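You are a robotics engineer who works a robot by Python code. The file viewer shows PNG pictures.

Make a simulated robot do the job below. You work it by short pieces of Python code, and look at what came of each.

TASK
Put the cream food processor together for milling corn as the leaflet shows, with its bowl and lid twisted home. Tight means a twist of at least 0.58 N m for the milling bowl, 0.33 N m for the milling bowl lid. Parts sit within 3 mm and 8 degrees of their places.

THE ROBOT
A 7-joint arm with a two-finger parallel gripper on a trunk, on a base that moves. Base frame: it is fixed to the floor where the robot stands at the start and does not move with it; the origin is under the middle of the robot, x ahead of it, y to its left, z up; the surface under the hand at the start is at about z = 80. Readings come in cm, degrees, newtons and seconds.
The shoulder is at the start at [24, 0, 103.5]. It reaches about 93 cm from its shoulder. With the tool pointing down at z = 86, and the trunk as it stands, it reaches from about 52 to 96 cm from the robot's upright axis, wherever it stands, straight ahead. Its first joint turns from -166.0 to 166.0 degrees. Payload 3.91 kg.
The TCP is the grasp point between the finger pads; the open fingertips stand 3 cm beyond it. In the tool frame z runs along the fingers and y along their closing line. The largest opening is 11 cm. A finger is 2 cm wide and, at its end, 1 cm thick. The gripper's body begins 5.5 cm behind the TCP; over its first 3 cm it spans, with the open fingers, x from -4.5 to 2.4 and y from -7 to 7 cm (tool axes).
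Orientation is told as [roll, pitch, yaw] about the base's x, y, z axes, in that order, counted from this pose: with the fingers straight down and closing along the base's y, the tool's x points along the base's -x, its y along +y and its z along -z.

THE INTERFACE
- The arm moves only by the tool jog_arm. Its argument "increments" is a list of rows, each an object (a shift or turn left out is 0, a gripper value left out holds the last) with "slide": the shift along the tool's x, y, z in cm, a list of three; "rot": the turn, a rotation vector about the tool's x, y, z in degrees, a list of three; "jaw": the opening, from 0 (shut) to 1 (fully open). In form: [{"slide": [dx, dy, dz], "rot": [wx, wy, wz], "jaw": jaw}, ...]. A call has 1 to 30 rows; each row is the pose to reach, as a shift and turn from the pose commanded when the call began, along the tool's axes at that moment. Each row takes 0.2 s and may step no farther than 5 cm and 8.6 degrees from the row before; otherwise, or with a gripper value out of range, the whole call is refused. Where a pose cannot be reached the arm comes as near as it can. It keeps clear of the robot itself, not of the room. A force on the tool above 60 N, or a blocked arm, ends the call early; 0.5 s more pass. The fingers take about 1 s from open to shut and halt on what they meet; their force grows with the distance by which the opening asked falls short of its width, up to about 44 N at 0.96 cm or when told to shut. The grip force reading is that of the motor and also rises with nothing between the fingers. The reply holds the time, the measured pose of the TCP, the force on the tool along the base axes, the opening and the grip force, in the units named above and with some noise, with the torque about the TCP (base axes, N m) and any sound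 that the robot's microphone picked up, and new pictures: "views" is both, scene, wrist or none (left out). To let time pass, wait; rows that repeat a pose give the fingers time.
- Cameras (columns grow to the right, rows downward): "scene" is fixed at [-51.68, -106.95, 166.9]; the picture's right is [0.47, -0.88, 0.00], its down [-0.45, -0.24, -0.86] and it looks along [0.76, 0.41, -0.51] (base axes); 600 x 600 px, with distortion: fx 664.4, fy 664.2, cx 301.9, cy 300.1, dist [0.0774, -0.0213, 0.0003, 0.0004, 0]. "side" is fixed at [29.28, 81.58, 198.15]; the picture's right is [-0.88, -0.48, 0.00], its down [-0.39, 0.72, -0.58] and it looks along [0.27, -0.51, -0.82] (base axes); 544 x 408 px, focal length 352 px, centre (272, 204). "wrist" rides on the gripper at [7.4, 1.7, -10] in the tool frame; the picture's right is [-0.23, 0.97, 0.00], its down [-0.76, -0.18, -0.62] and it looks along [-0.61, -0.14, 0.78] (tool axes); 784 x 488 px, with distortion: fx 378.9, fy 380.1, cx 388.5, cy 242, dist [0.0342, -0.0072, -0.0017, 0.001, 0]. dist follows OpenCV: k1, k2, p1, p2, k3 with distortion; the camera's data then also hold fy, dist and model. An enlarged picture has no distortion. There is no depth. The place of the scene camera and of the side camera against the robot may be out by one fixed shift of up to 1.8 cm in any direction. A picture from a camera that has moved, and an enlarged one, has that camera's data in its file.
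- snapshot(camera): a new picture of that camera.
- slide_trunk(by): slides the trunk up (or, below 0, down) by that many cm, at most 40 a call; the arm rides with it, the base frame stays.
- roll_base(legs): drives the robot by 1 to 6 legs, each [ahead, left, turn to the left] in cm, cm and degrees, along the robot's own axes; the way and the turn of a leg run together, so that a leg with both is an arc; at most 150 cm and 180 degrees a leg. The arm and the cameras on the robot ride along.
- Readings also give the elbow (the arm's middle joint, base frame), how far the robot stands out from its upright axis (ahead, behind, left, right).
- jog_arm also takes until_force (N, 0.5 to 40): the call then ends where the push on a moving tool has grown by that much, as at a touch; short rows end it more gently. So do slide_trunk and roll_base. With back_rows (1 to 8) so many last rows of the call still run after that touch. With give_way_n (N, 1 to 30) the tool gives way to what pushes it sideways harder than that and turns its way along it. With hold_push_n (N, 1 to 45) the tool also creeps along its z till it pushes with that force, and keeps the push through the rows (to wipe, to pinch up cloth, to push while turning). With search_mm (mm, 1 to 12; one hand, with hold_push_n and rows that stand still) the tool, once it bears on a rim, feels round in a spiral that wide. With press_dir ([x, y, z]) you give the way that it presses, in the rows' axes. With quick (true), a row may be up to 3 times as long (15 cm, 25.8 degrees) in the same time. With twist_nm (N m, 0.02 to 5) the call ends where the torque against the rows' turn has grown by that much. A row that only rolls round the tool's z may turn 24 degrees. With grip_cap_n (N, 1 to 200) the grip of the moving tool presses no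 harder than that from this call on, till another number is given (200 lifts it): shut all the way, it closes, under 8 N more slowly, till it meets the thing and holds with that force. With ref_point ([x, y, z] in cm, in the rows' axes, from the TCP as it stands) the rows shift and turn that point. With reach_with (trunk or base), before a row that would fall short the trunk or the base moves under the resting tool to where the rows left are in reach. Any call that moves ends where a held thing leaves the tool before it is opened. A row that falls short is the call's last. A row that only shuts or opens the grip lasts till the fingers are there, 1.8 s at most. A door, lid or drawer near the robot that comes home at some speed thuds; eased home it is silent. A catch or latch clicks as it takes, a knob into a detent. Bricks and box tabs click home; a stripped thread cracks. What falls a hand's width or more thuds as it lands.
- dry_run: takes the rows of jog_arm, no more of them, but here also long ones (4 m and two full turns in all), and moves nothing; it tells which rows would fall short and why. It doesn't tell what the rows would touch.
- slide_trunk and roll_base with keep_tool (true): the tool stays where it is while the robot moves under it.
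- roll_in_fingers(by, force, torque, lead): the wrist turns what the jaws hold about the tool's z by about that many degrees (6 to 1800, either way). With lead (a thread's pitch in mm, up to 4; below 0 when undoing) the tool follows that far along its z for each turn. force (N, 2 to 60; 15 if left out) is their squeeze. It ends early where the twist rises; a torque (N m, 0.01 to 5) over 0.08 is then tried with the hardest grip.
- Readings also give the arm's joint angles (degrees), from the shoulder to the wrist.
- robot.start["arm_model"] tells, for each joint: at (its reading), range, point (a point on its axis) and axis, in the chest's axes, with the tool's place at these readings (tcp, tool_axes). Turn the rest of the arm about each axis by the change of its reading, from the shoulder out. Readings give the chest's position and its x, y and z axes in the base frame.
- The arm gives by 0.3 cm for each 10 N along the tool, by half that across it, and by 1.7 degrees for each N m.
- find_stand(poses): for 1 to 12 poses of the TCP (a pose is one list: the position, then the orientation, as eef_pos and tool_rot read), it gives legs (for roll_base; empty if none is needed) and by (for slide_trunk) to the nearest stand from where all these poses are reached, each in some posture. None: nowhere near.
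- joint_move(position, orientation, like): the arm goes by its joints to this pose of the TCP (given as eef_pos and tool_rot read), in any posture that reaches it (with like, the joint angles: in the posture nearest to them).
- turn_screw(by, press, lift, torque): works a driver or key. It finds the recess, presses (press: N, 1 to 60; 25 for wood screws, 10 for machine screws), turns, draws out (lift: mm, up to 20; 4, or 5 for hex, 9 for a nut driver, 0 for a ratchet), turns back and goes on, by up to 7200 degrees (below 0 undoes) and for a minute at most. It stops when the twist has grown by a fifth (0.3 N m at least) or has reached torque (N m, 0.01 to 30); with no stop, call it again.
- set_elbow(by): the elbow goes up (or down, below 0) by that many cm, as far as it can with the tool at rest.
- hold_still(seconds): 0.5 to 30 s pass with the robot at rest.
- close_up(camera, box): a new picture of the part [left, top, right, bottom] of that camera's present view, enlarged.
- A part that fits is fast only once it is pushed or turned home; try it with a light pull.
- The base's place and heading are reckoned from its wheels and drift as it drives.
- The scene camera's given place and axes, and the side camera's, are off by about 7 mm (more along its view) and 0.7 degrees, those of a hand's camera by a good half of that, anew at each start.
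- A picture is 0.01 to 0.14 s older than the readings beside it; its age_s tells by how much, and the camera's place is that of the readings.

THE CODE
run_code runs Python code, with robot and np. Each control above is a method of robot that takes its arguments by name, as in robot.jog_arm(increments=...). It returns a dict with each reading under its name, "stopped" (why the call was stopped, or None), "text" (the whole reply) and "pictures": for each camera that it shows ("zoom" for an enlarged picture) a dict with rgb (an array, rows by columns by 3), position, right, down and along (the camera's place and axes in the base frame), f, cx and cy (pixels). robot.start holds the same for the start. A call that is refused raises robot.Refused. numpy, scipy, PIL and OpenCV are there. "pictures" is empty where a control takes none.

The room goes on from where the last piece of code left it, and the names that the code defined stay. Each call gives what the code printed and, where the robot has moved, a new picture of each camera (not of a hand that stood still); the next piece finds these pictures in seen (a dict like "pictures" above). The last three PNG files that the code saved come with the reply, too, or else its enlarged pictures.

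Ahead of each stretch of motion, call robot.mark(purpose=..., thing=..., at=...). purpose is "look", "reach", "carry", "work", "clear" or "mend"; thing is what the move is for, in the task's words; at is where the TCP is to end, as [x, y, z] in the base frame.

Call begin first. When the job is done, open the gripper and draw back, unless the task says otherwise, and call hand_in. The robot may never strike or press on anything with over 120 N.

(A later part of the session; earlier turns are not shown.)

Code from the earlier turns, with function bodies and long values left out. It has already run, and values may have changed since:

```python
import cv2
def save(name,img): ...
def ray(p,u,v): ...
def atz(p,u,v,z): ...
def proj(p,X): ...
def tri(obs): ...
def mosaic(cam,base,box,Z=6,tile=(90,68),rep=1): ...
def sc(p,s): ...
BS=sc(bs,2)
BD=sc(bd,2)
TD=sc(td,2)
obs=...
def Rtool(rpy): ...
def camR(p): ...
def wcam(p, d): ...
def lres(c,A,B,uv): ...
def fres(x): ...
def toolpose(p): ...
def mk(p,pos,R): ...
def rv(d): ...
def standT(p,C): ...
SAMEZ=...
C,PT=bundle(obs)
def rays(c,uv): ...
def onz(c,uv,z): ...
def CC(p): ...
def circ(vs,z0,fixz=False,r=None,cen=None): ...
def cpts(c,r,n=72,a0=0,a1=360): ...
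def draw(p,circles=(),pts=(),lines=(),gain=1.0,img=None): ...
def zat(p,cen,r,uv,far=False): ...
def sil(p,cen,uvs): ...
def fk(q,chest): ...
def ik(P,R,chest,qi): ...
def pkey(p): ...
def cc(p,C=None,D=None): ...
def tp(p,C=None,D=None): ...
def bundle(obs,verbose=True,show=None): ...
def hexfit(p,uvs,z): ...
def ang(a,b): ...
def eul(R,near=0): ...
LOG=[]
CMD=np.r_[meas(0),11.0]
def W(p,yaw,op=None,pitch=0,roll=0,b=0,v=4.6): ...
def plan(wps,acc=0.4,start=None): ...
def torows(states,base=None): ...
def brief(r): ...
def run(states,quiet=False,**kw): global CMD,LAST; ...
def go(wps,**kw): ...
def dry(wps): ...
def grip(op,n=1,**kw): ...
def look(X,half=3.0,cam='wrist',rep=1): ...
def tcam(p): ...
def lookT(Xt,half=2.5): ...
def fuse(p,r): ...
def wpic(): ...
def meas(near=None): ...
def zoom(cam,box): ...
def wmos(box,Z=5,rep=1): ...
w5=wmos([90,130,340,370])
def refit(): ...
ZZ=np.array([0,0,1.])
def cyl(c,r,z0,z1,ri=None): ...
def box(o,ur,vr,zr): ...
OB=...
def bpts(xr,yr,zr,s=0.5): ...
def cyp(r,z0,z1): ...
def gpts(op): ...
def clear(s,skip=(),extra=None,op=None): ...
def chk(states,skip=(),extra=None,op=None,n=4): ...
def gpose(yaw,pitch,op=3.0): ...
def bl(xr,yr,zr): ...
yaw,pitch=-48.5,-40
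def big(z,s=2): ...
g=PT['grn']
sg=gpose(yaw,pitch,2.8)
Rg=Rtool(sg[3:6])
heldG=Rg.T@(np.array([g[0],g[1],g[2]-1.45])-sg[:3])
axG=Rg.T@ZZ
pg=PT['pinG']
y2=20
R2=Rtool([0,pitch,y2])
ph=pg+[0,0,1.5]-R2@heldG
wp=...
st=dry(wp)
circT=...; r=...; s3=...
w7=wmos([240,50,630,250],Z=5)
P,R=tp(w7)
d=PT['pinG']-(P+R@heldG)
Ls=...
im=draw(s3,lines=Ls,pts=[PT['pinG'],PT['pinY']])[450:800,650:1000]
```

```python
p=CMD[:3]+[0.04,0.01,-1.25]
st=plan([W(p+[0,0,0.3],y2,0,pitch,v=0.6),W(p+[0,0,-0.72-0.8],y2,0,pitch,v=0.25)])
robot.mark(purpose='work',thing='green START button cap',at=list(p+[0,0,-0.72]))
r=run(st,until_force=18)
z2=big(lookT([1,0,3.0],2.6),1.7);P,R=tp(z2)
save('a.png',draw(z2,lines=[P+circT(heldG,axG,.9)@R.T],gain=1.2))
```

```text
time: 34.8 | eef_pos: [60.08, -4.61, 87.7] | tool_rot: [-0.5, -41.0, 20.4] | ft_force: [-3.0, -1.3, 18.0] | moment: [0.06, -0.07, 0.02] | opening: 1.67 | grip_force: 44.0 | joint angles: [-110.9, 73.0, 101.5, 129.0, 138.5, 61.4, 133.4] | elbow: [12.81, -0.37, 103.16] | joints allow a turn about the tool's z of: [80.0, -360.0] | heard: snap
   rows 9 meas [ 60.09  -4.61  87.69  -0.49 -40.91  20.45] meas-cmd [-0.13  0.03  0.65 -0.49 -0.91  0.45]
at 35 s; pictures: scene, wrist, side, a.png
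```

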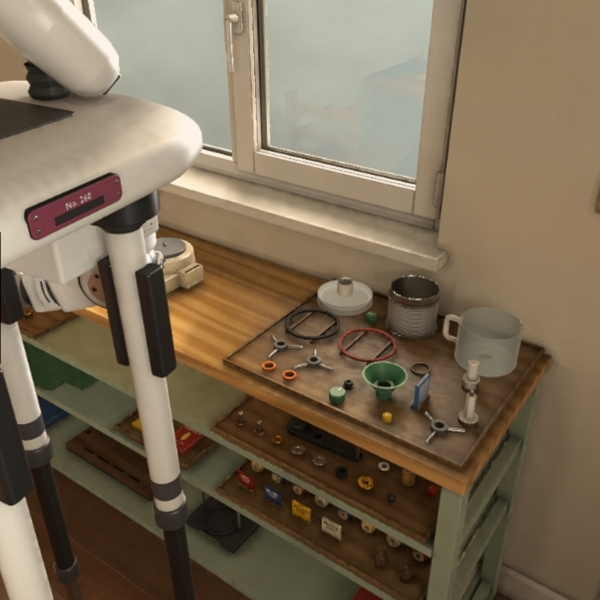

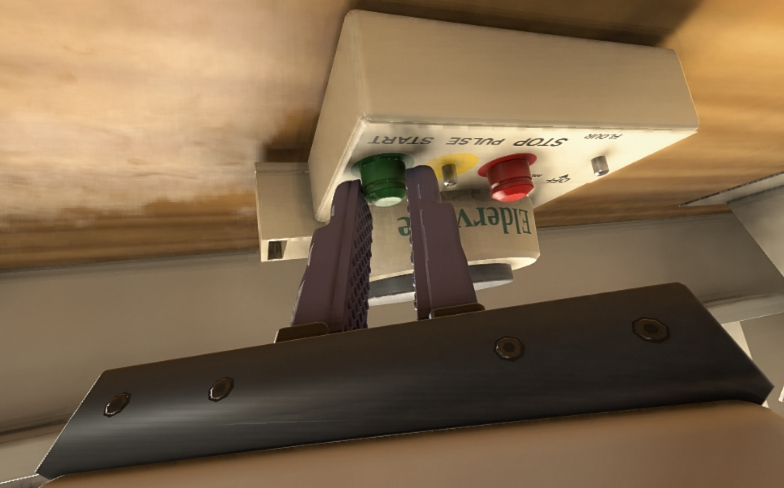

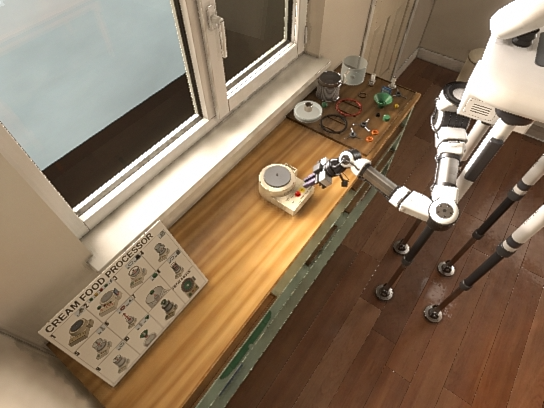

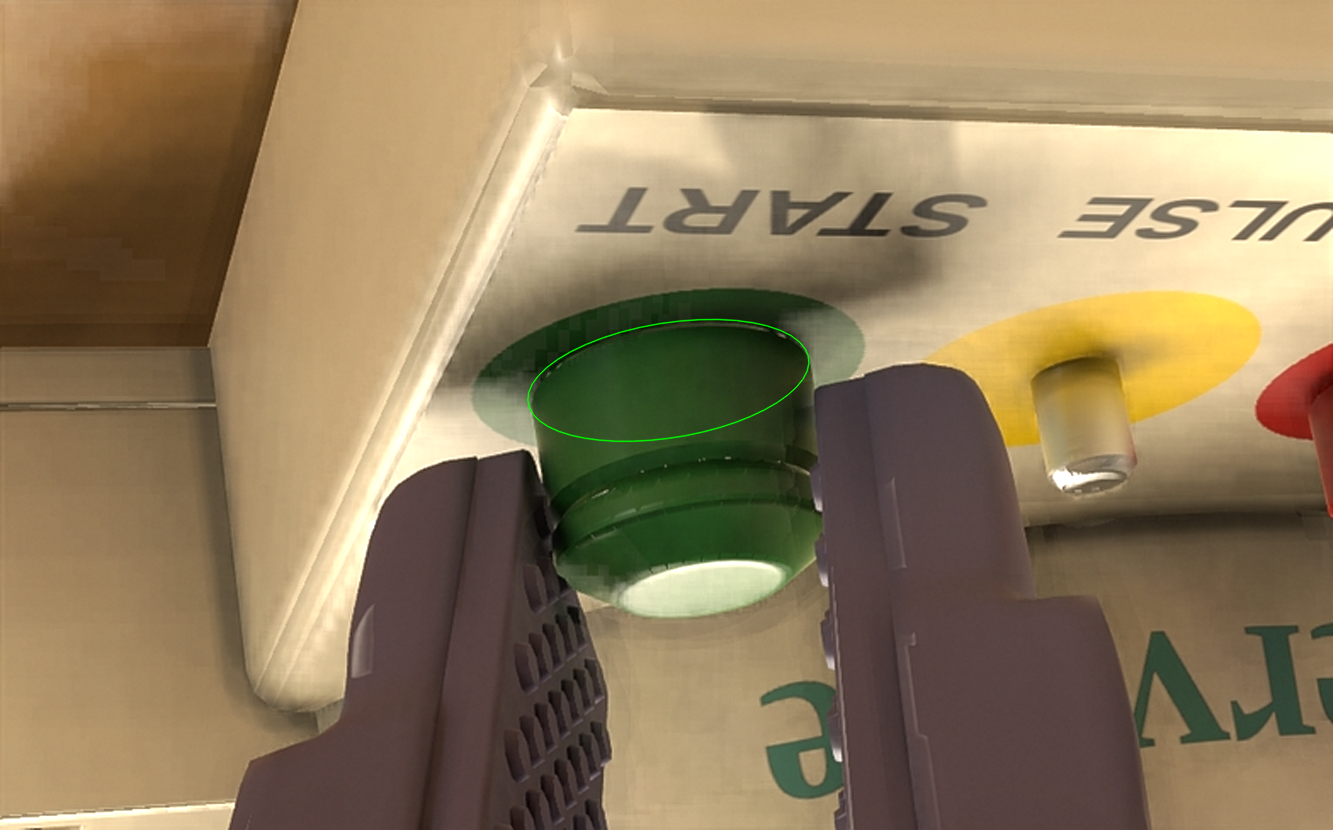

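```python
NB=0
def run(states,quiet=False,contact=False,**kw):
    global CMD,LAST,NB
    states=np.atleast_2d(states)
    assert len(states)<=30,len(states)
    r=robot.jog_arm(increments=torows(states),**kw);LAST=r
    CMD=states[-1].copy();m=meas(r['tool_rot'][2]+360*np.round((states[len(states)//2][5]-r['tool_rot'][2])/360))
    LOG.append((CMD.copy(),m,r))
    if not quiet: print(brief(r));print('   rows',len(states),'meas',m,'meas-cmd',m-CMD[:6])
    F=np.array(r.get('mean force',r['ft_force']))
    if r['stopped'] or 'hold_push_n' in kw or 'give_way_n' in kw:
        zt=Rtool(m[3:6])[:,2];CMD[:6]=m;CMD[:3]-=0.015*F+0.015*(F@zt)*zt;NB=1
    elif np.linalg.norm(F)<3 and not contact and len(states)>3:
        NB+=1;CMD[:6]+=(m-CMD[:6])*max(1/NB,0.35)
    return r
def release(op,lift=0.0,purpose='clear',thing='',up=4):
    robot.mark(purpose=purpose,thing=thing,at=list(CMD[:3]+[0,0,up]))
    a=CMD.copy();a[2]+=lift;b=a.copy();b[6]=op
    return run([a,b] if lift else [b],quiet=True)
def closed(st):
    s=st[-1].copy();s[6]=0;return np.vstack([st,st[-1],s])
CMD[2]-=0.18;NB=1
release(2.4,0.6,thing='green START button cap')
OB['pinG']=cyl(PT['pinG'],.9,80,85.85)
refit();ZT=PT['yel'][2]-1.43;print(ZT,PT['yel'],PT['knob'],PT['coup'])
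y=PT['yel'];pg_=np.array([y[0],y[1],ZT+3.35])
wp=[W(CMD[:3]+[-1,-0.4,9],20,2.4,-40,b=6),W(pg_+[0,0,11],15,3.4,0,b=6),W(pg_+[0,0,2],15,3.4,b=1,v=3),W(pg_,15,3.4,v=1.2)]
st=dry(wp);chk(st[1:],skip=('yel',),n=6)
robot.mark(purpose='reach',thing='yellow PULSE button cap',at=list(pg_))
r=run(closed(st))
z2=lookT([0,0,2.6],1.8)
save('a.png',cv2.resize(draw(tcam(z2),circles=[[0,0,1.92,0.5],[0,0,3.35,0.9]],gain=1.4),None,fx=1.5,fy=1.5))
```

```text
disc [72.48  0.07 88.97  5.5 ] 0.033
bringO [ 66.55 -47.07  82.22   6.47] 0.078
bringI [ 66.79 -46.91  82.06   5.66] 0.055
rringO [ 64.77 -61.83  82.05   6.48] 0.018
rringI [ 64.94 -61.7   81.95   5.78] 0.085
scrTop [ 78.56 -67.23  91.1    5.65] 0.06
bowlTop [ 72.56 -86.29  90.47   6.45] 0.076
lidTop [ 81.42 -48.56  83.16   6.98] 0.182
tube [ 81.26 -48.74  86.57   1.93] 0.065
hopTop [ 51.06 -71.22  85.85   4.49] 0.009
80.72132821269426 [ 44.17 -74.64  82.15] [ 45.73 -63.3   82.28] [ 50.04 -63.82  82.18]
23 would fall short: row 6, 7, 8, 9, 10, 11, 12, 13, 14, 15, 16, 17, 18, 19, 20, 21, 22, 23 (row 6: joint 4 at its end (1 is at the shoulder); short by 3.1 cm and 2.0 degrees; another posture of the arm reaches the last pose; with reach_with the robot looks for a place from which the rows are in reach)
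clearance [('floor', (0.35, 21)), ('hop', (2.1, 21)), ('filt', (3.16, 21)), ('pinG', (3.57, 0)), ('hop2', (4.0, 21)), ('dome', (4.77, 0))]
time: 37.7 | eef_pos: [56.6, -17.8, 96.34] | tool_rot: [-0.3, -32.8, 19.5] | ft_force: [-1.0, -0.2, 0.4] | moment: [-0.02, 0.03, -0.01] | opening: 2.6 | grip_force: 0.1 | joint angles: [-99.9, 81.1, 89.8, 146.7, 124.5, 83.6, 114.3] | elbow: [18.73, 2.13, 109.03] | out of reach, approached as far as the arm can: row 6 (row 6: joint 4 at its end (1 is at the shoulder); short by 3.2 cm and 2.0 degrees) | joints allow a turn about the tool's z of: [70.0, -310.0]
   rows 25 meas [ 56.57 -17.8   96.38  -0.33 -32.82  19.55] meas-cmd [ 12.41  56.84  12.31  -0.33 -32.82   4.55]
at 38 s; pictures: scene, wrist, side, a.png
```

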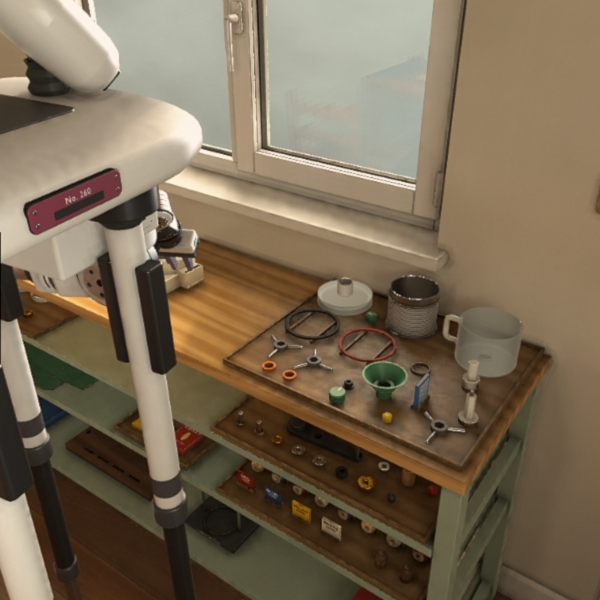

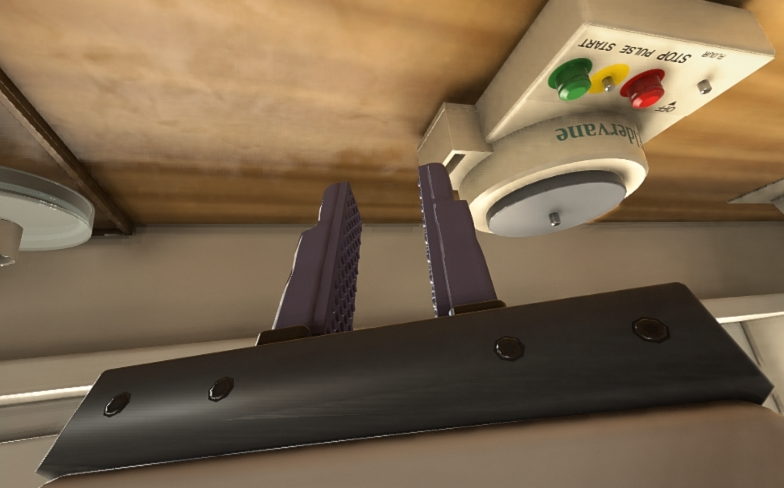

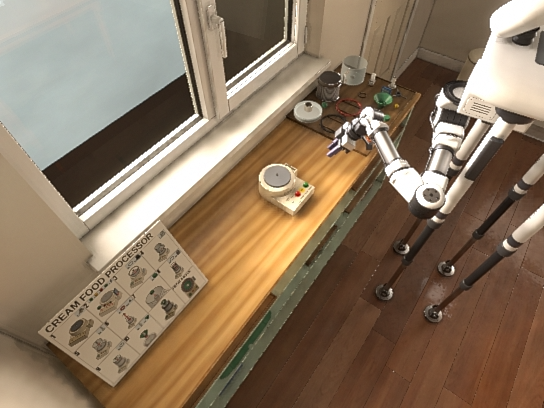

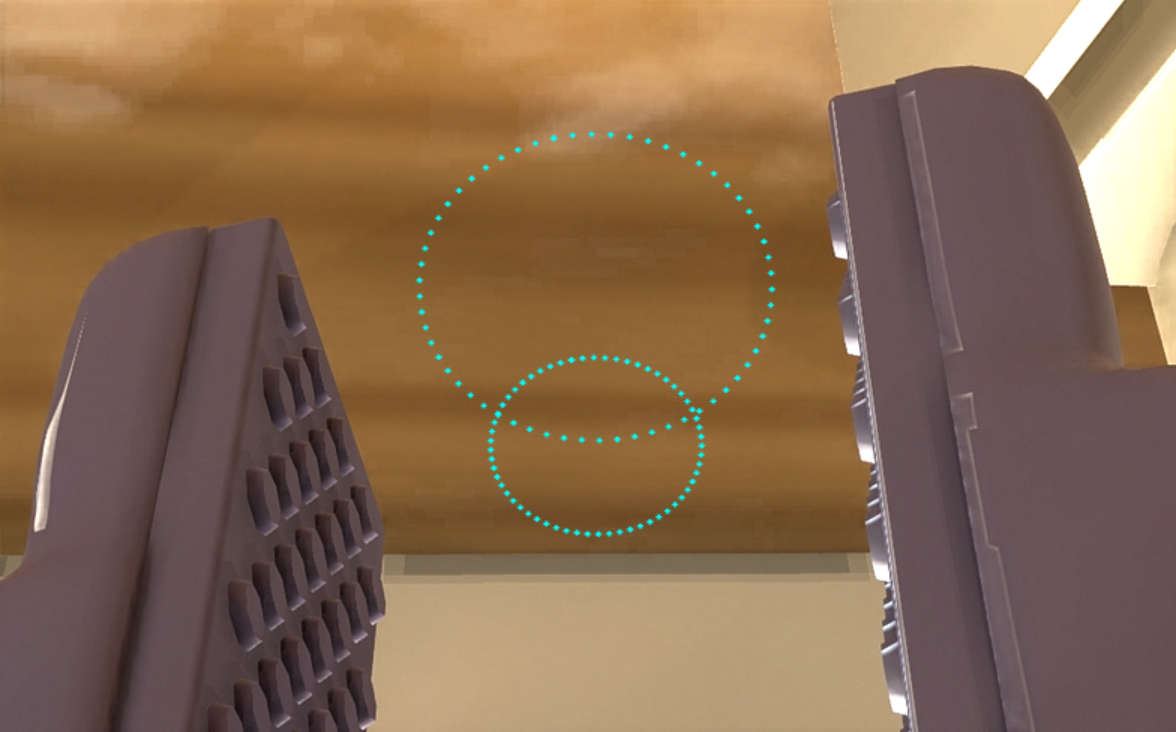

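```python
print(LAST['stopped'])
CMD=np.r_[meas(20),2.6];NB=1
def dry(wps,show=True):
    st=plan(wps) if isinstance(wps,list) else wps
    t=robot.dry_run(increments=torows(st[:30]))['text']
    if show: print(len(st),t)
    assert t.startswith('every row is in reach'),t
    return st
print(robot.dry_run(increments=[dict(slide=[0,0,0])])['text'])
wp=[W([59,-30,96],18,3.0,-5,b=6),W(pg_+[0,0,11],15,3.4,0,b=6),W(pg_+[0,0,5],15,3.4,v=3)]
st=dry(wp);chk(st[1:],skip=('yel',),n=4)
r=run(st)
z1=look(PT['yel'],2);save('a.png',draw(z1,circles=[[*PT['yel'],0.5]],pts=[PT['yel']]))
```

```text
None
every row is in reach
17 every row is in reach
clearance [('hop', (2.11, 15)), ('filt', (3.73, 15)), ('hop2', (4.5, 15)), ('floor', (5.35, 15))]
time: 41.7 | eef_pos: [43.99, -74.49, 88.99] | tool_rot: [0.0, 0.1, 14.9] | ft_force: [0.0, 0.4, -0.3] | moment: [-0.03, -0.01, -0.02] | opening: 3.34 | grip_force: 0.1 | joint angles: [5.8, 82.3, 92.8, 109.9, 98.2, 89.9, 49.2] | elbow: [56.67, -40.64, 109.9] | joints allow a turn about the tool's z of: [120.0, -230.0]
   rows 17 meas [ 43.99 -74.48  88.97  -0.01   0.11  14.81] meas-cmd [-0.18  0.15 -0.1  -0.01  0.11 -0.19]
at 42 s; pictures: scene, wrist, side, a.png
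```

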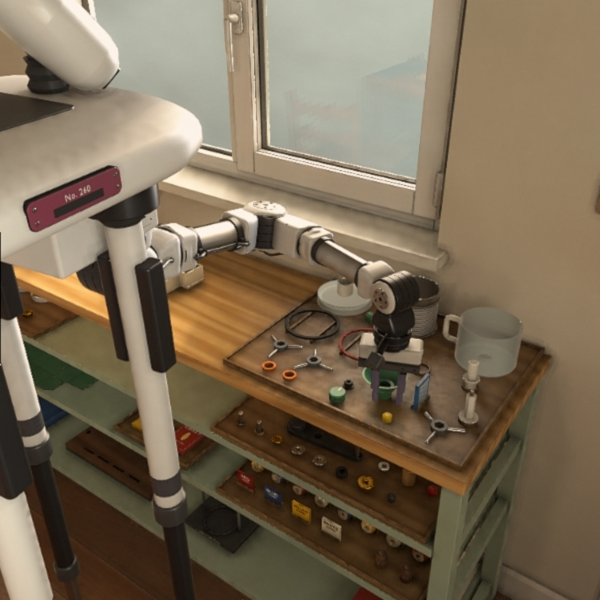

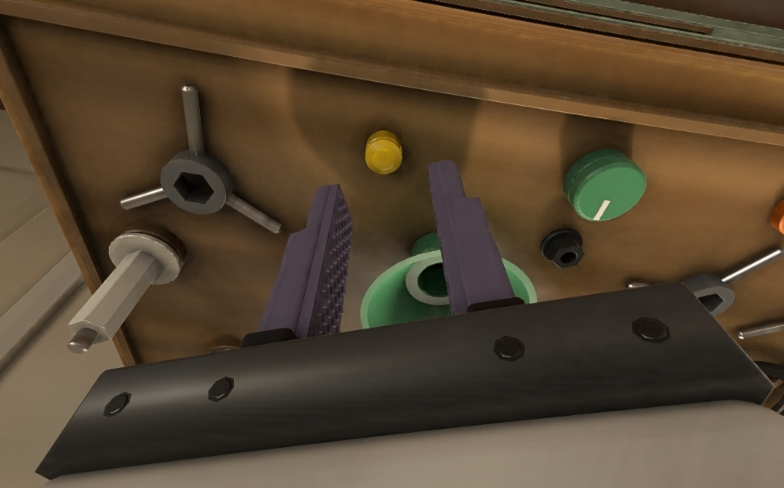

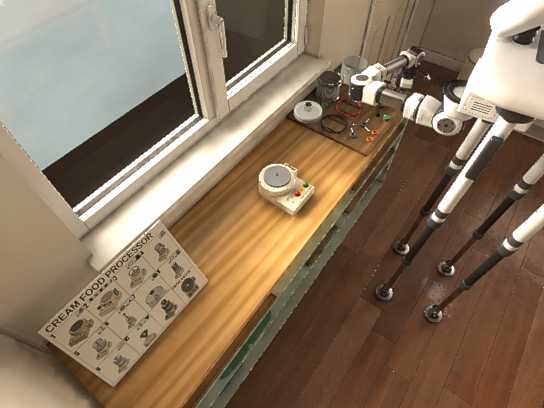

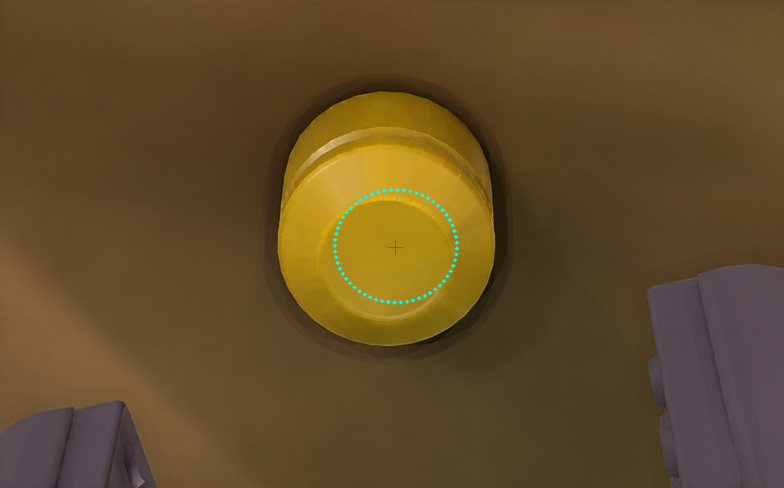

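```python
w8=wmos([50,60,300,360]);w9=wmos([520,130,680,280])
P,R=tp(z1);c=onz(cc(z1),[(385,258)],PT['yel'][2])[0];d=c-P;print(d)
p=CMD[:3]+[d[0],d[1],d[2]+1.92]
r=run(closed(plan([W(p+[0,0,1.5],15,3.2,b=1,v=2.5),W(p,15,3.0,v=1.2)])))
assert 1.5<r['opening']<1.9
py=PT['pinY'];y2=82.3
wp=[W([CMD[0],CMD[1],94],15,0,b=7),W([55,-35,96],50,0,b=15),W([py[0],py[1],96],y2,b=4),W([py[0],py[1],py[2]+3+3.33],y2,v=2.5)]
st=dry(wp);chk(st[1:],skip=('yel',),op=1.7)
robot.mark(purpose='carry',thing='yellow PULSE button cap',at=[py[0],py[1],87.7])
r=run(st)
z2=big(lookT([0,0,4],2.6),1.7);P,R=tp(z2)
def axc(c,r,P,R): return P+cpts(c,r,48)@R.T
save('a.png',draw(z2,lines=[axc([0,0,1.92],.5,P,R),axc([0,0,3.35],.9,P,R)],pts=[PT['pinY']]))
```

```text
[ 0.28 -0.24 -6.82]
time: 43.5 | eef_pos: [44.18, -74.82, 84.05] | tool_rot: [0.0, 0.1, 14.9] | ft_force: [0.4, 0.2, -0.8] | mean force: [0.15, 0.17, 0.0] | moment: [0.0, 0.04, 0.0] | opening: 1.66 | grip_force: 43.8 | joint angles: [6.0, 79.2, 97.6, 107.5, 102.4, 86.1, 50.4] | elbow: [55.99, -40.66, 107.77] | joints allow a turn about the tool's z of: [120.0, -230.0]
   rows 6 meas [ 44.19 -74.79  84.06  -0.04   0.08  14.88] meas-cmd [-0.17  0.01 -0.06 -0.04  0.08 -0.12]
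22 every row is in reach
clearance [('dome', (1.53, 20)), ('hop', (1.94, 0)), ('pinG', (2.86, 20)), ('pinR', (2.87, 20))]
time: 48.4 | eef_pos: [61.83, -1.21, 91.45] | tool_rot: [-0.3, -0.1, 81.8] | ft_force: [-0.4, 0.3, 0.4] | moment: [0.01, 0.0, 0.0] | opening: 1.66 | grip_force: 44.4 | joint angles: [-88.9, 82.5, 87.7, 100.0, 97.1, 93.3, 87.2] | elbow: [26.03, 2.14, 110.14] | joints allow a turn about the tool's z of: [80.0, -260.0]
   rows 22 meas [61.83 -1.2  91.44 -0.25 -0.06 81.92] meas-cmd [-0.01  0.13 -0.02 -0.25 -0.06 -0.38]
at 48 s; pictures: scene, wrist, side, a.png
```

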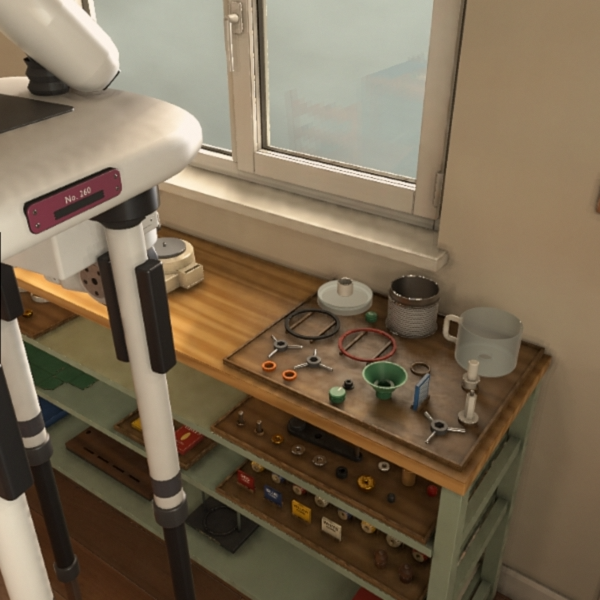

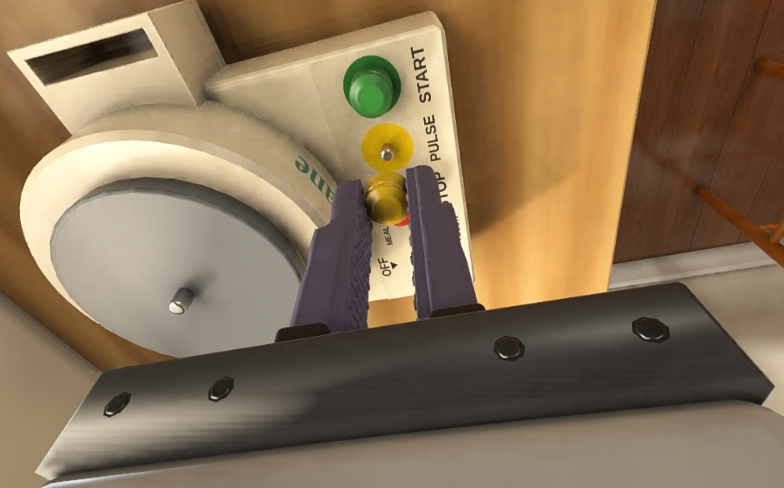

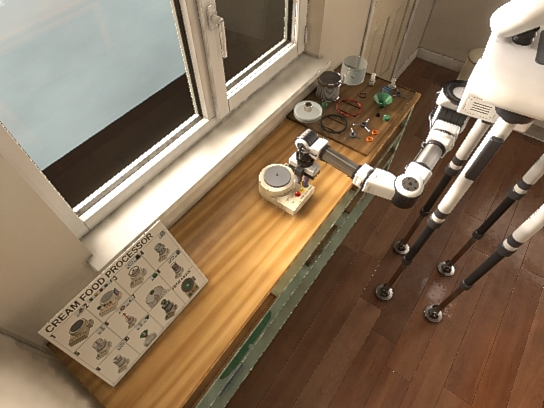

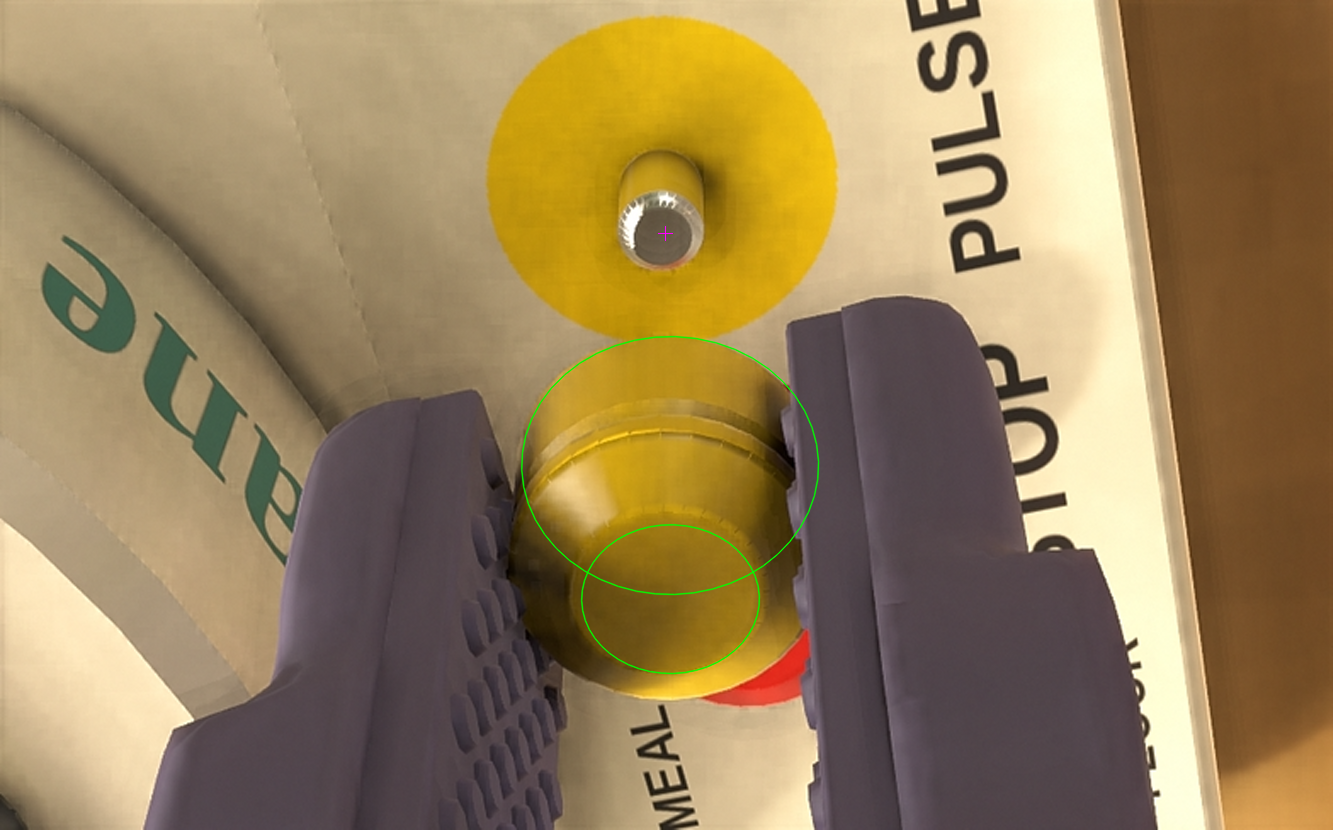

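```python
w10=wmos([0,0,300,350])
def push(d,depth,force=18,extra=0.7,v=0.25,pre=0.3):
    p=CMD[:3]+d;o=dict(pitch=CMD[4],roll=CMD[3])
    wps=[W(p+[0,0,pre],CMD[5],v=0.7,**o),W(p+[0,0,-depth-extra],CMD[5],v=v,**o)]
    if -d[2]>1.6: wps=[W(p+[0,0,1.2],CMD[5],b=0.6,**o)]+wps
    return run(plan(wps),until_force=force,contact=True)
pin=onz(cc(z2),[(664,236)],PT['pinY'][2])[0];d=pin-(P+R@[0.02,-0.03,3.35]);print(d)
robot.mark(purpose='work',thing='yellow PULSE button cap',at=list(CMD[:3]+d-[0,0,.72]))
r=push(d,0.72)
save('a.png',draw(w10,pts=list(PT.values())));save('b.png',draw(w8,pts=list(PT.values()),gain=1.2));save('c.png',draw(w9,pts=list(PT.values()),gain=1.3))
```

```text
[-0.02 -0.1  -2.96]
time: 51.2 | eef_pos: [61.76, -1.28, 87.59] | tool_rot: [-0.4, -0.4, 82.0] | ft_force: [1.2, 3.6, 13.5] | moment: [0.06, 0.05, 0.03] | opening: 1.66 | grip_force: 44.3 | joint angles: [-89.0, 80.0, 91.3, 99.4, 100.3, 90.1, 87.4] | elbow: [25.64, 1.57, 108.45] | joints allow a turn about the tool's z of: [80.0, -270.0] | heard: snap
   rows 10 meas [61.77 -1.28 87.59 -0.4  -0.24 81.99] meas-cmd [-0.05  0.1   0.52 -0.31 -0.22 -0.18]
at 51 s; pictures: scene, wrist, side, a.png, b.png, c.png
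```

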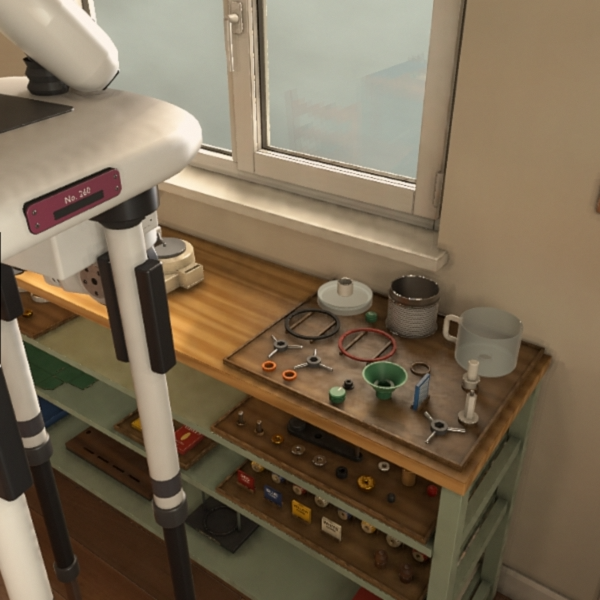

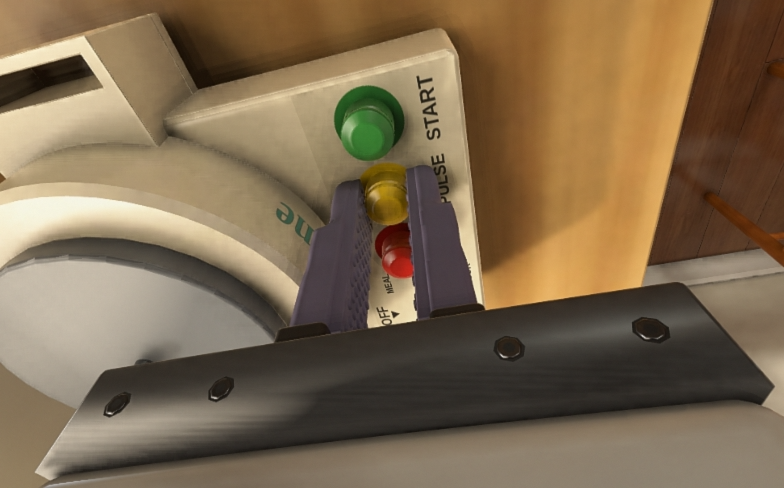

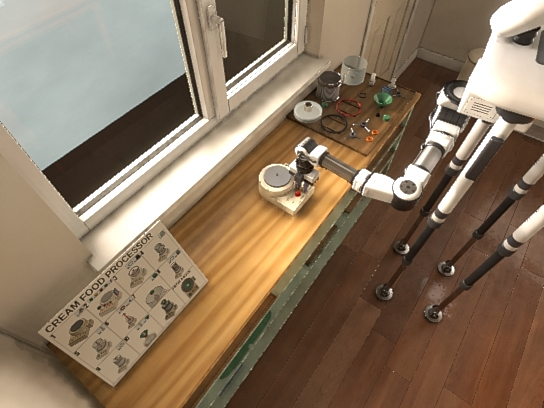

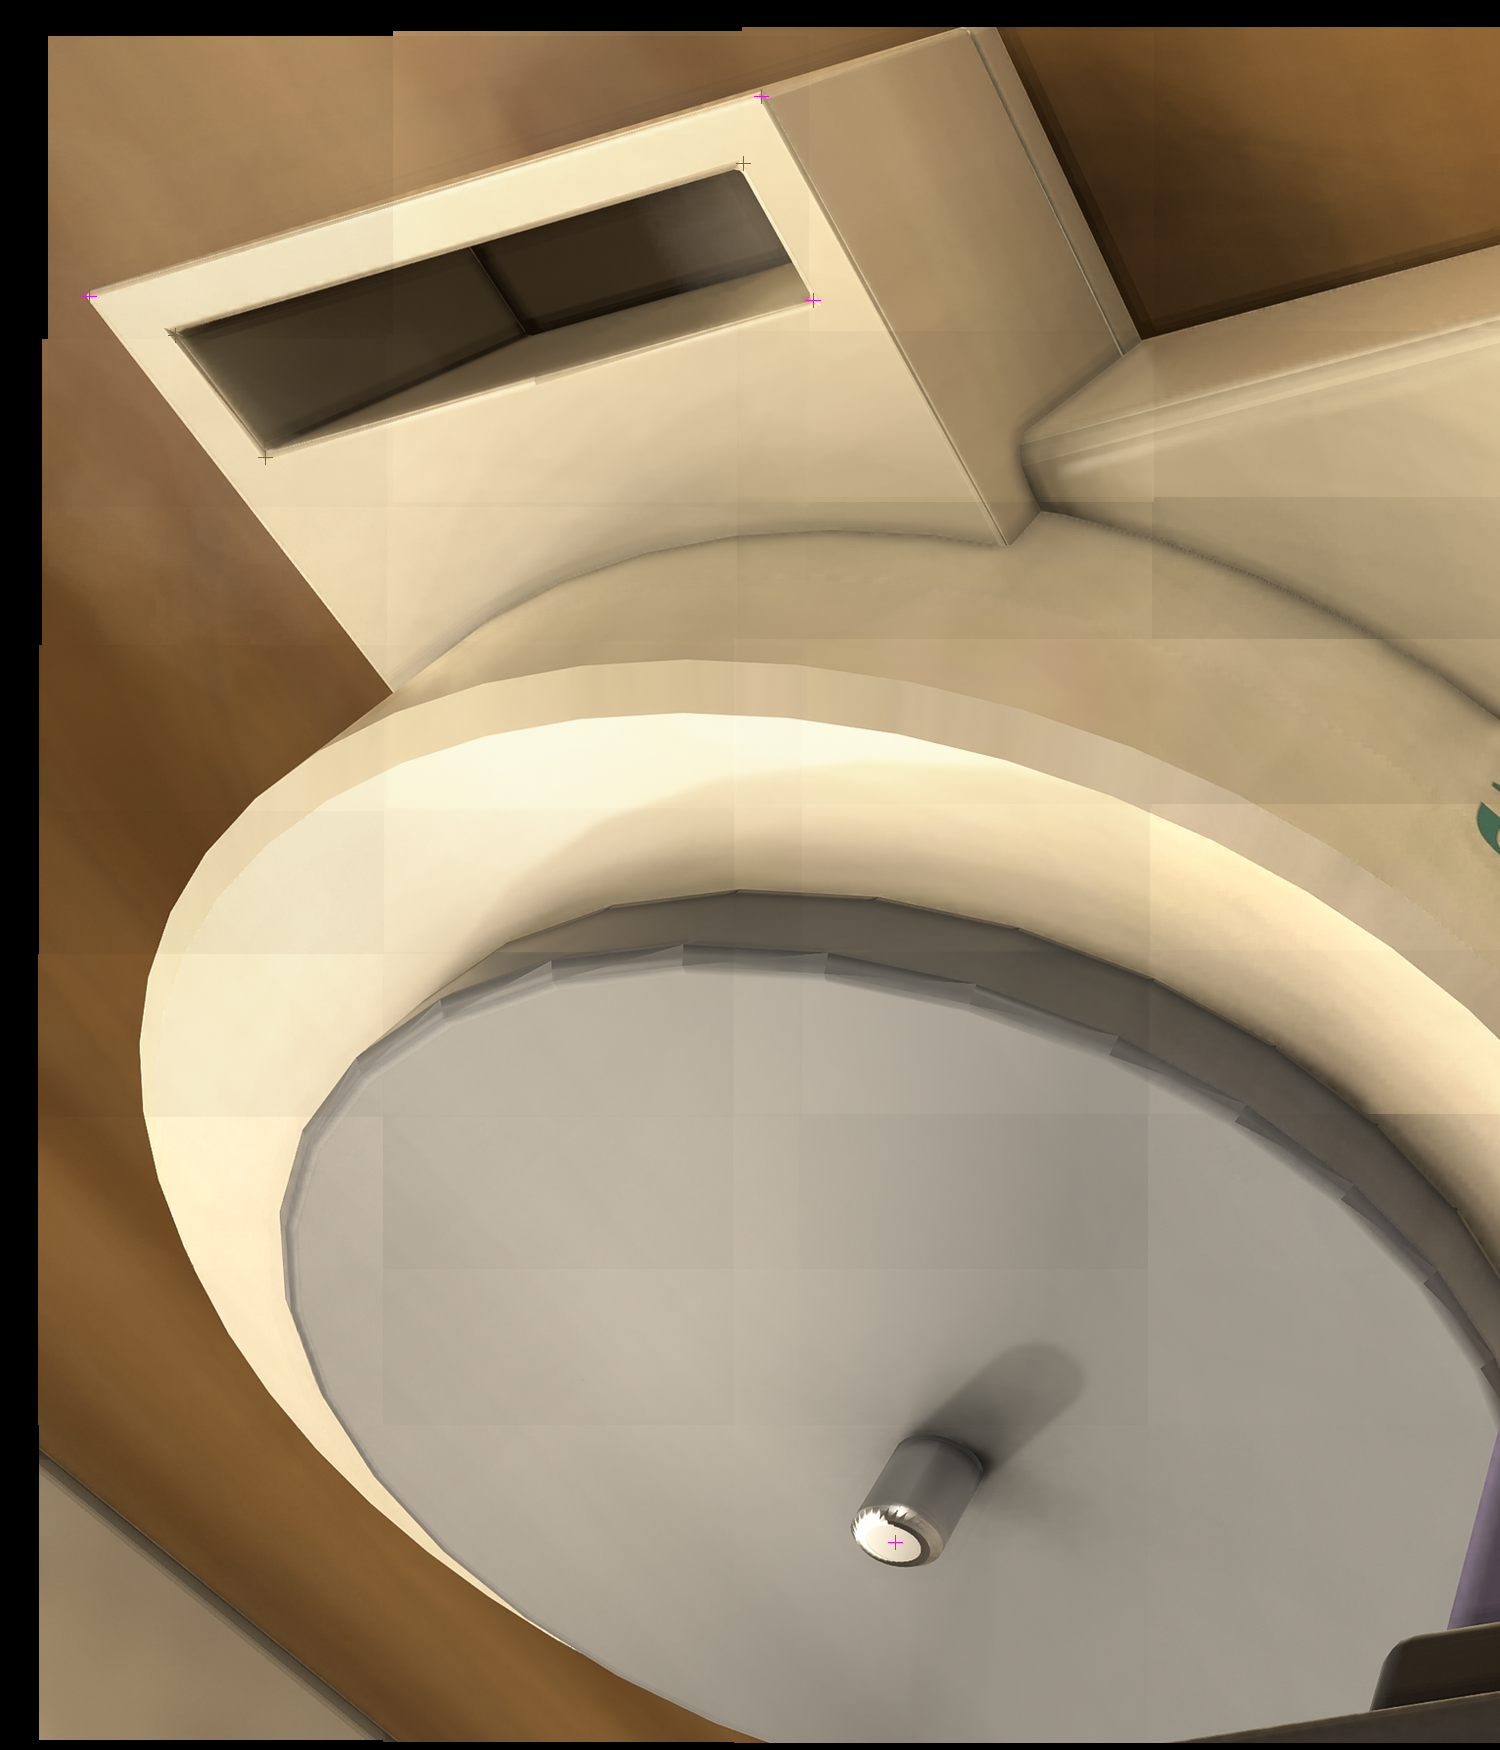

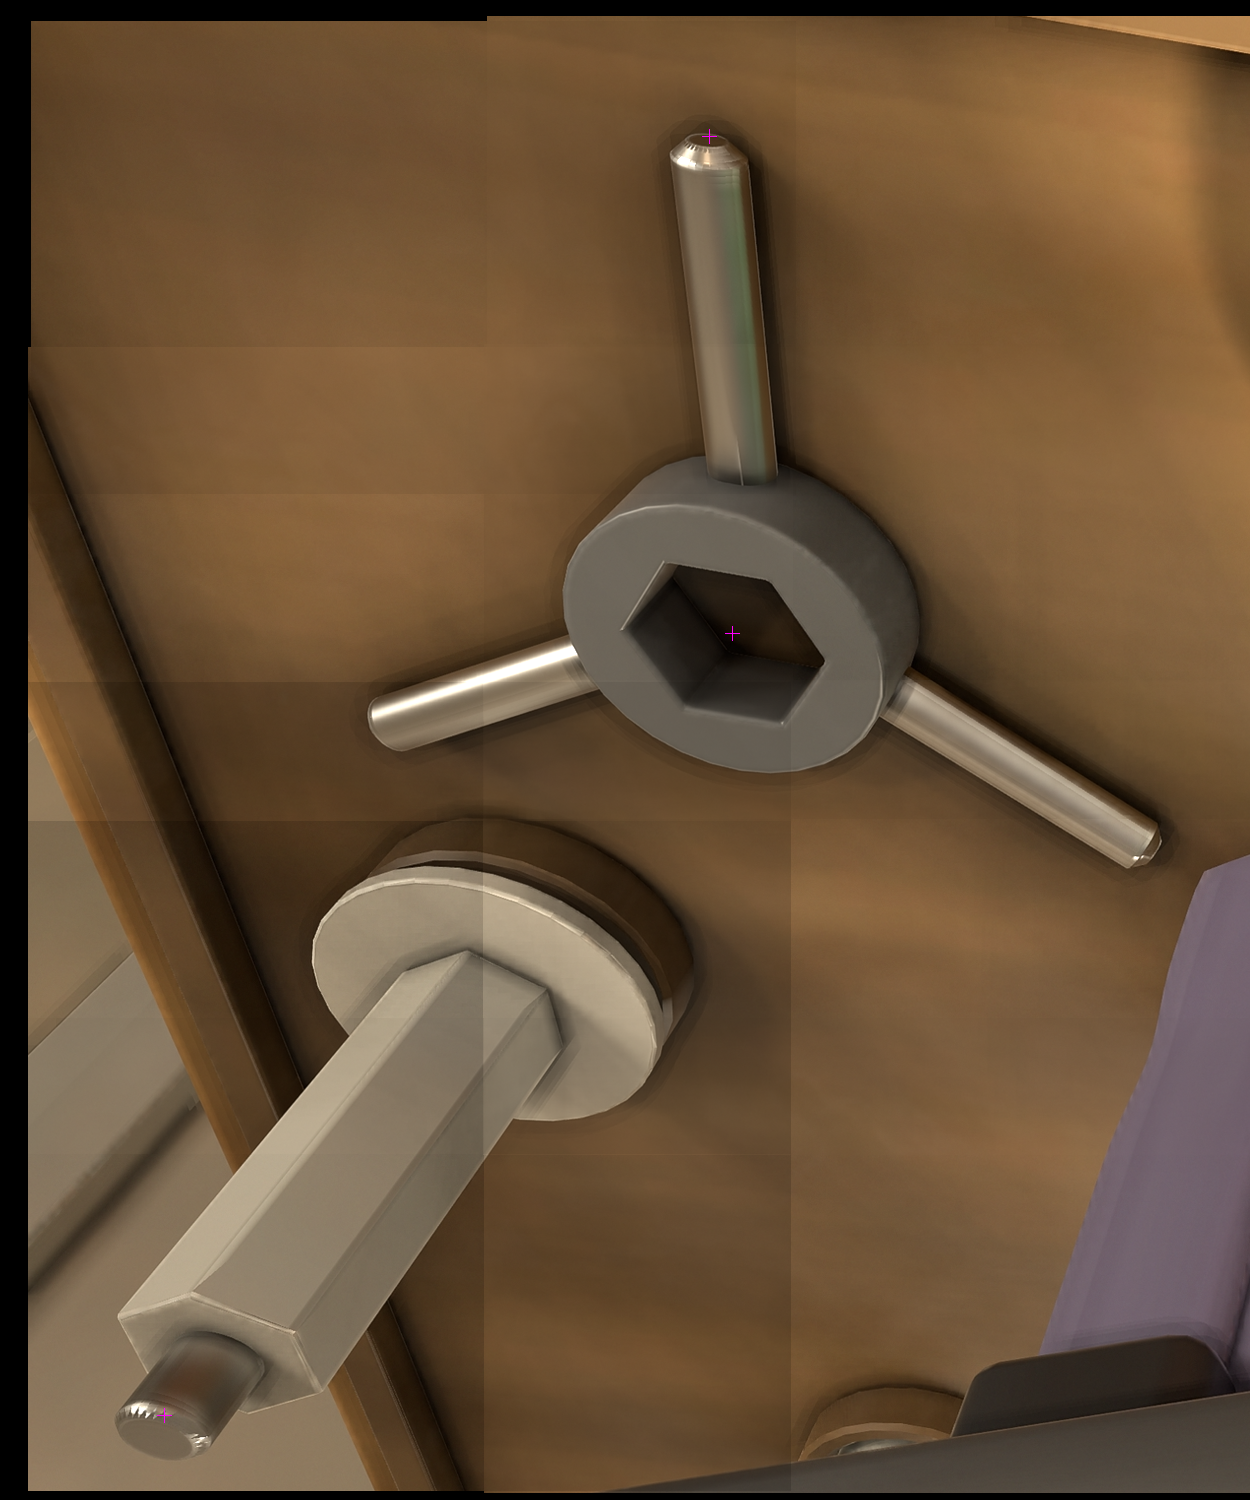

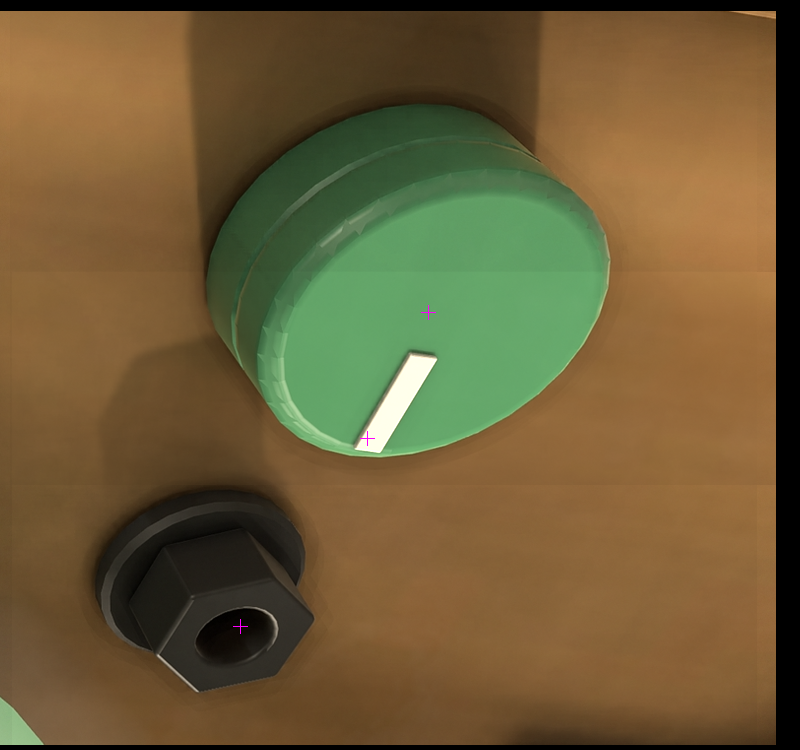

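```python
for n,p_,u,v in [('pinC',w10,891,1541),('boxFar',w10,87,294),('boxN',w10,762,96),('slotFar',w10,174,332),('slotN1',w10,741,165),('slotN2',w10,813,301),('slotF2',w10,265,456),('pinY',z2,664,236),
 ('b3',w8,724,642),('shaft',w8,156,1438),('b3a',w8,706,140),('coup',w9,237,636),('mark',w9,367,450),('yel',z1,385,258)]: obs[n].append((p_,u,v))
obs['shaft']=[o for o in obs['shaft'] if o[0] is not TD]
bundle(obs,show=['pinC','pinK','shaft','b3','coup','knob','mark'])
print('mark',ang(*onz(cc(w9),[(424,355),(367,450)],PT['mark'][2])),'row',ang(PT['pinG'],PT['pinR'])-90,'slot',ang(PT['slotN1'],PT['slotFar']),ang(PT['slotN2'],PT['slotF2']))
release(2.4,0.45,thing='yellow PULSE button cap')
OB['pinY']=cyl(PT['pinY'],.9,80,85.85);del OB['yel']
k=PT['knob'];ZT=k[2]-1.58;print(ZT);pg_=np.array([k[0],k[1],ZT+3.38])
wp=[W(CMD[:3]+[0,0,9],82,2.4,b=6),W([55,-35,96],50,4.4,b=15),W(pg_+[0,0,11],25,5,0,b=6),W(pg_+[0,0,2],25,5,b=1,v=3),W(pg_,25,4.8,v=1.2)]
st=dry(wp);chk(st[1:],skip=('knob',),n=6)
robot.mark(purpose='reach',thing='speed knob',at=list(pg_))
r=run(closed(st))
z2=big(lookT([0,0,2.6],2.6),1.7)
save('a.png',draw(tcam(z2),lines=[cpts([0,0,1.8],1.55),cpts([0,0,3.38],1.7)],gain=1.2))
```

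```text
{'scene': array([ 0.13,  0.41, -0.16, -0.  ,  0.1 , -0.28]), 'side': array([ 0.85, -0.46, -0.43, -0.14, -0.3 ,  0.15]), 'wrist': array([ 0.36,  0.08, -0.11, -0.16,  0.29,  0.06]), 'stand0': array([ 0.03,  0.08, -0.22])} cost 48.1 235
sd wrist [0.04 0.02 0.06 0.06 0.1  0.08] fing [ 5.58  1.    3.    2.36  2.52  4.6  -6.37]
  pose [ 36.39 -74.66  98.91] [-0.04  0.02 -0.08  0.01  0.01  0.03]
  pose [ 38.33 -66.04  97.7 ] [ 0.02  0.05  0.01 -0.   -0.   -0.01]
  pose [ 40.45 -55.07 120.02] [ 0.01 -0.04  0.06  0.03 -0.01 -0.14]
  pose [ 42.94 -21.54 120.1 ] [ 0.    0.    0.09 -0.03 -0.02 -0.  ]
  pose [48.18 -7.08 92.52] [-0.01  0.01 -0.04 -0.    0.01 -0.01]
  pose [ 54.97  -1.31 101.65] [-0.03 -0.05 -0.01 -0.01 -0.01 -0.02]
  pose [ 59.05  -8.25 101.39] [-0.01 -0.01 -0.01 -0.01 -0.01  0.06]
  pose [ 73.09 -44.77  92.04] [ 0.05  0.02 -0.    0.01  0.    0.02]
pinK [62.18  6.08 85.13] [0.06 0.06 0.07] [(0, 1), (1, 1), (1, 1), (0, 0), (-1, 0)]
pinC [72.55  0.04 89.94] [0.07 0.06 0.07] [(1, 0), (0, 0), (0, 0)]
b3 [ 46.15 -84.35  81.99] [0.06 0.07 0.08] [(0, 1), (-1, -1), (-1, 0), (1, 0)]
coup [ 50.06 -63.84  82.19] [0.06 0.05 0.07] [(-1, 1), (1, -1), (1, 2), (0, 0), (0, 0), (0, 0)]
knob [ 45.75 -63.31  82.3 ] [0.06 0.06 0.1 ] [(1, -1), (0, 1), (0, 0)]
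shaft [ 51.05 -88.49  88.23] [0.08 0.08 0.08] [(-1, -3), (0, 1), (-1, -2)]
mark [ 47.2  -63.48  82.48] [0.06 0.05 0.08] [(0, -1), (-2, -3), (0, -1), (0, 0), (0, -1)]
mark -7.4 row -8.0 slot -7.8 -7.8
80.71718406726357
22 every row is in reach
clearance [('floor', (0.38, 20)), ('hop', (1.0, 18)), ('coup', (1.52, 19)), ('dome', (1.73, 0)), ('disc', (2.97, 0)), ('hop2', (2.99, 20))]
time: 57.4 | eef_pos: [45.82, -63.4, 84.11] | tool_rot: [0.1, -0.1, 24.9] | ft_force: [-0.4, 0.1, -0.9] | mean force: [0.13, -0.29, -0.14] | moment: [0.0, -0.02, -0.03] | opening: 3.27 | grip_force: 43.4 | joint angles: [-12.9, 80.6, 100.9, 124.6, 103.9, 86.7, 42.0] | elbow: [56.29, -29.11, 107.76] | joints allow a turn about the tool's z of: [130.0, -220.0]
   rows 24 meas [ 45.83 -63.39  84.08   0.06  -0.11  24.94] meas-cmd [ 0.08 -0.07 -0.01  0.06 -0.11 -0.06]
at 57 s; pictures: scene, wrist, side, a.png
```

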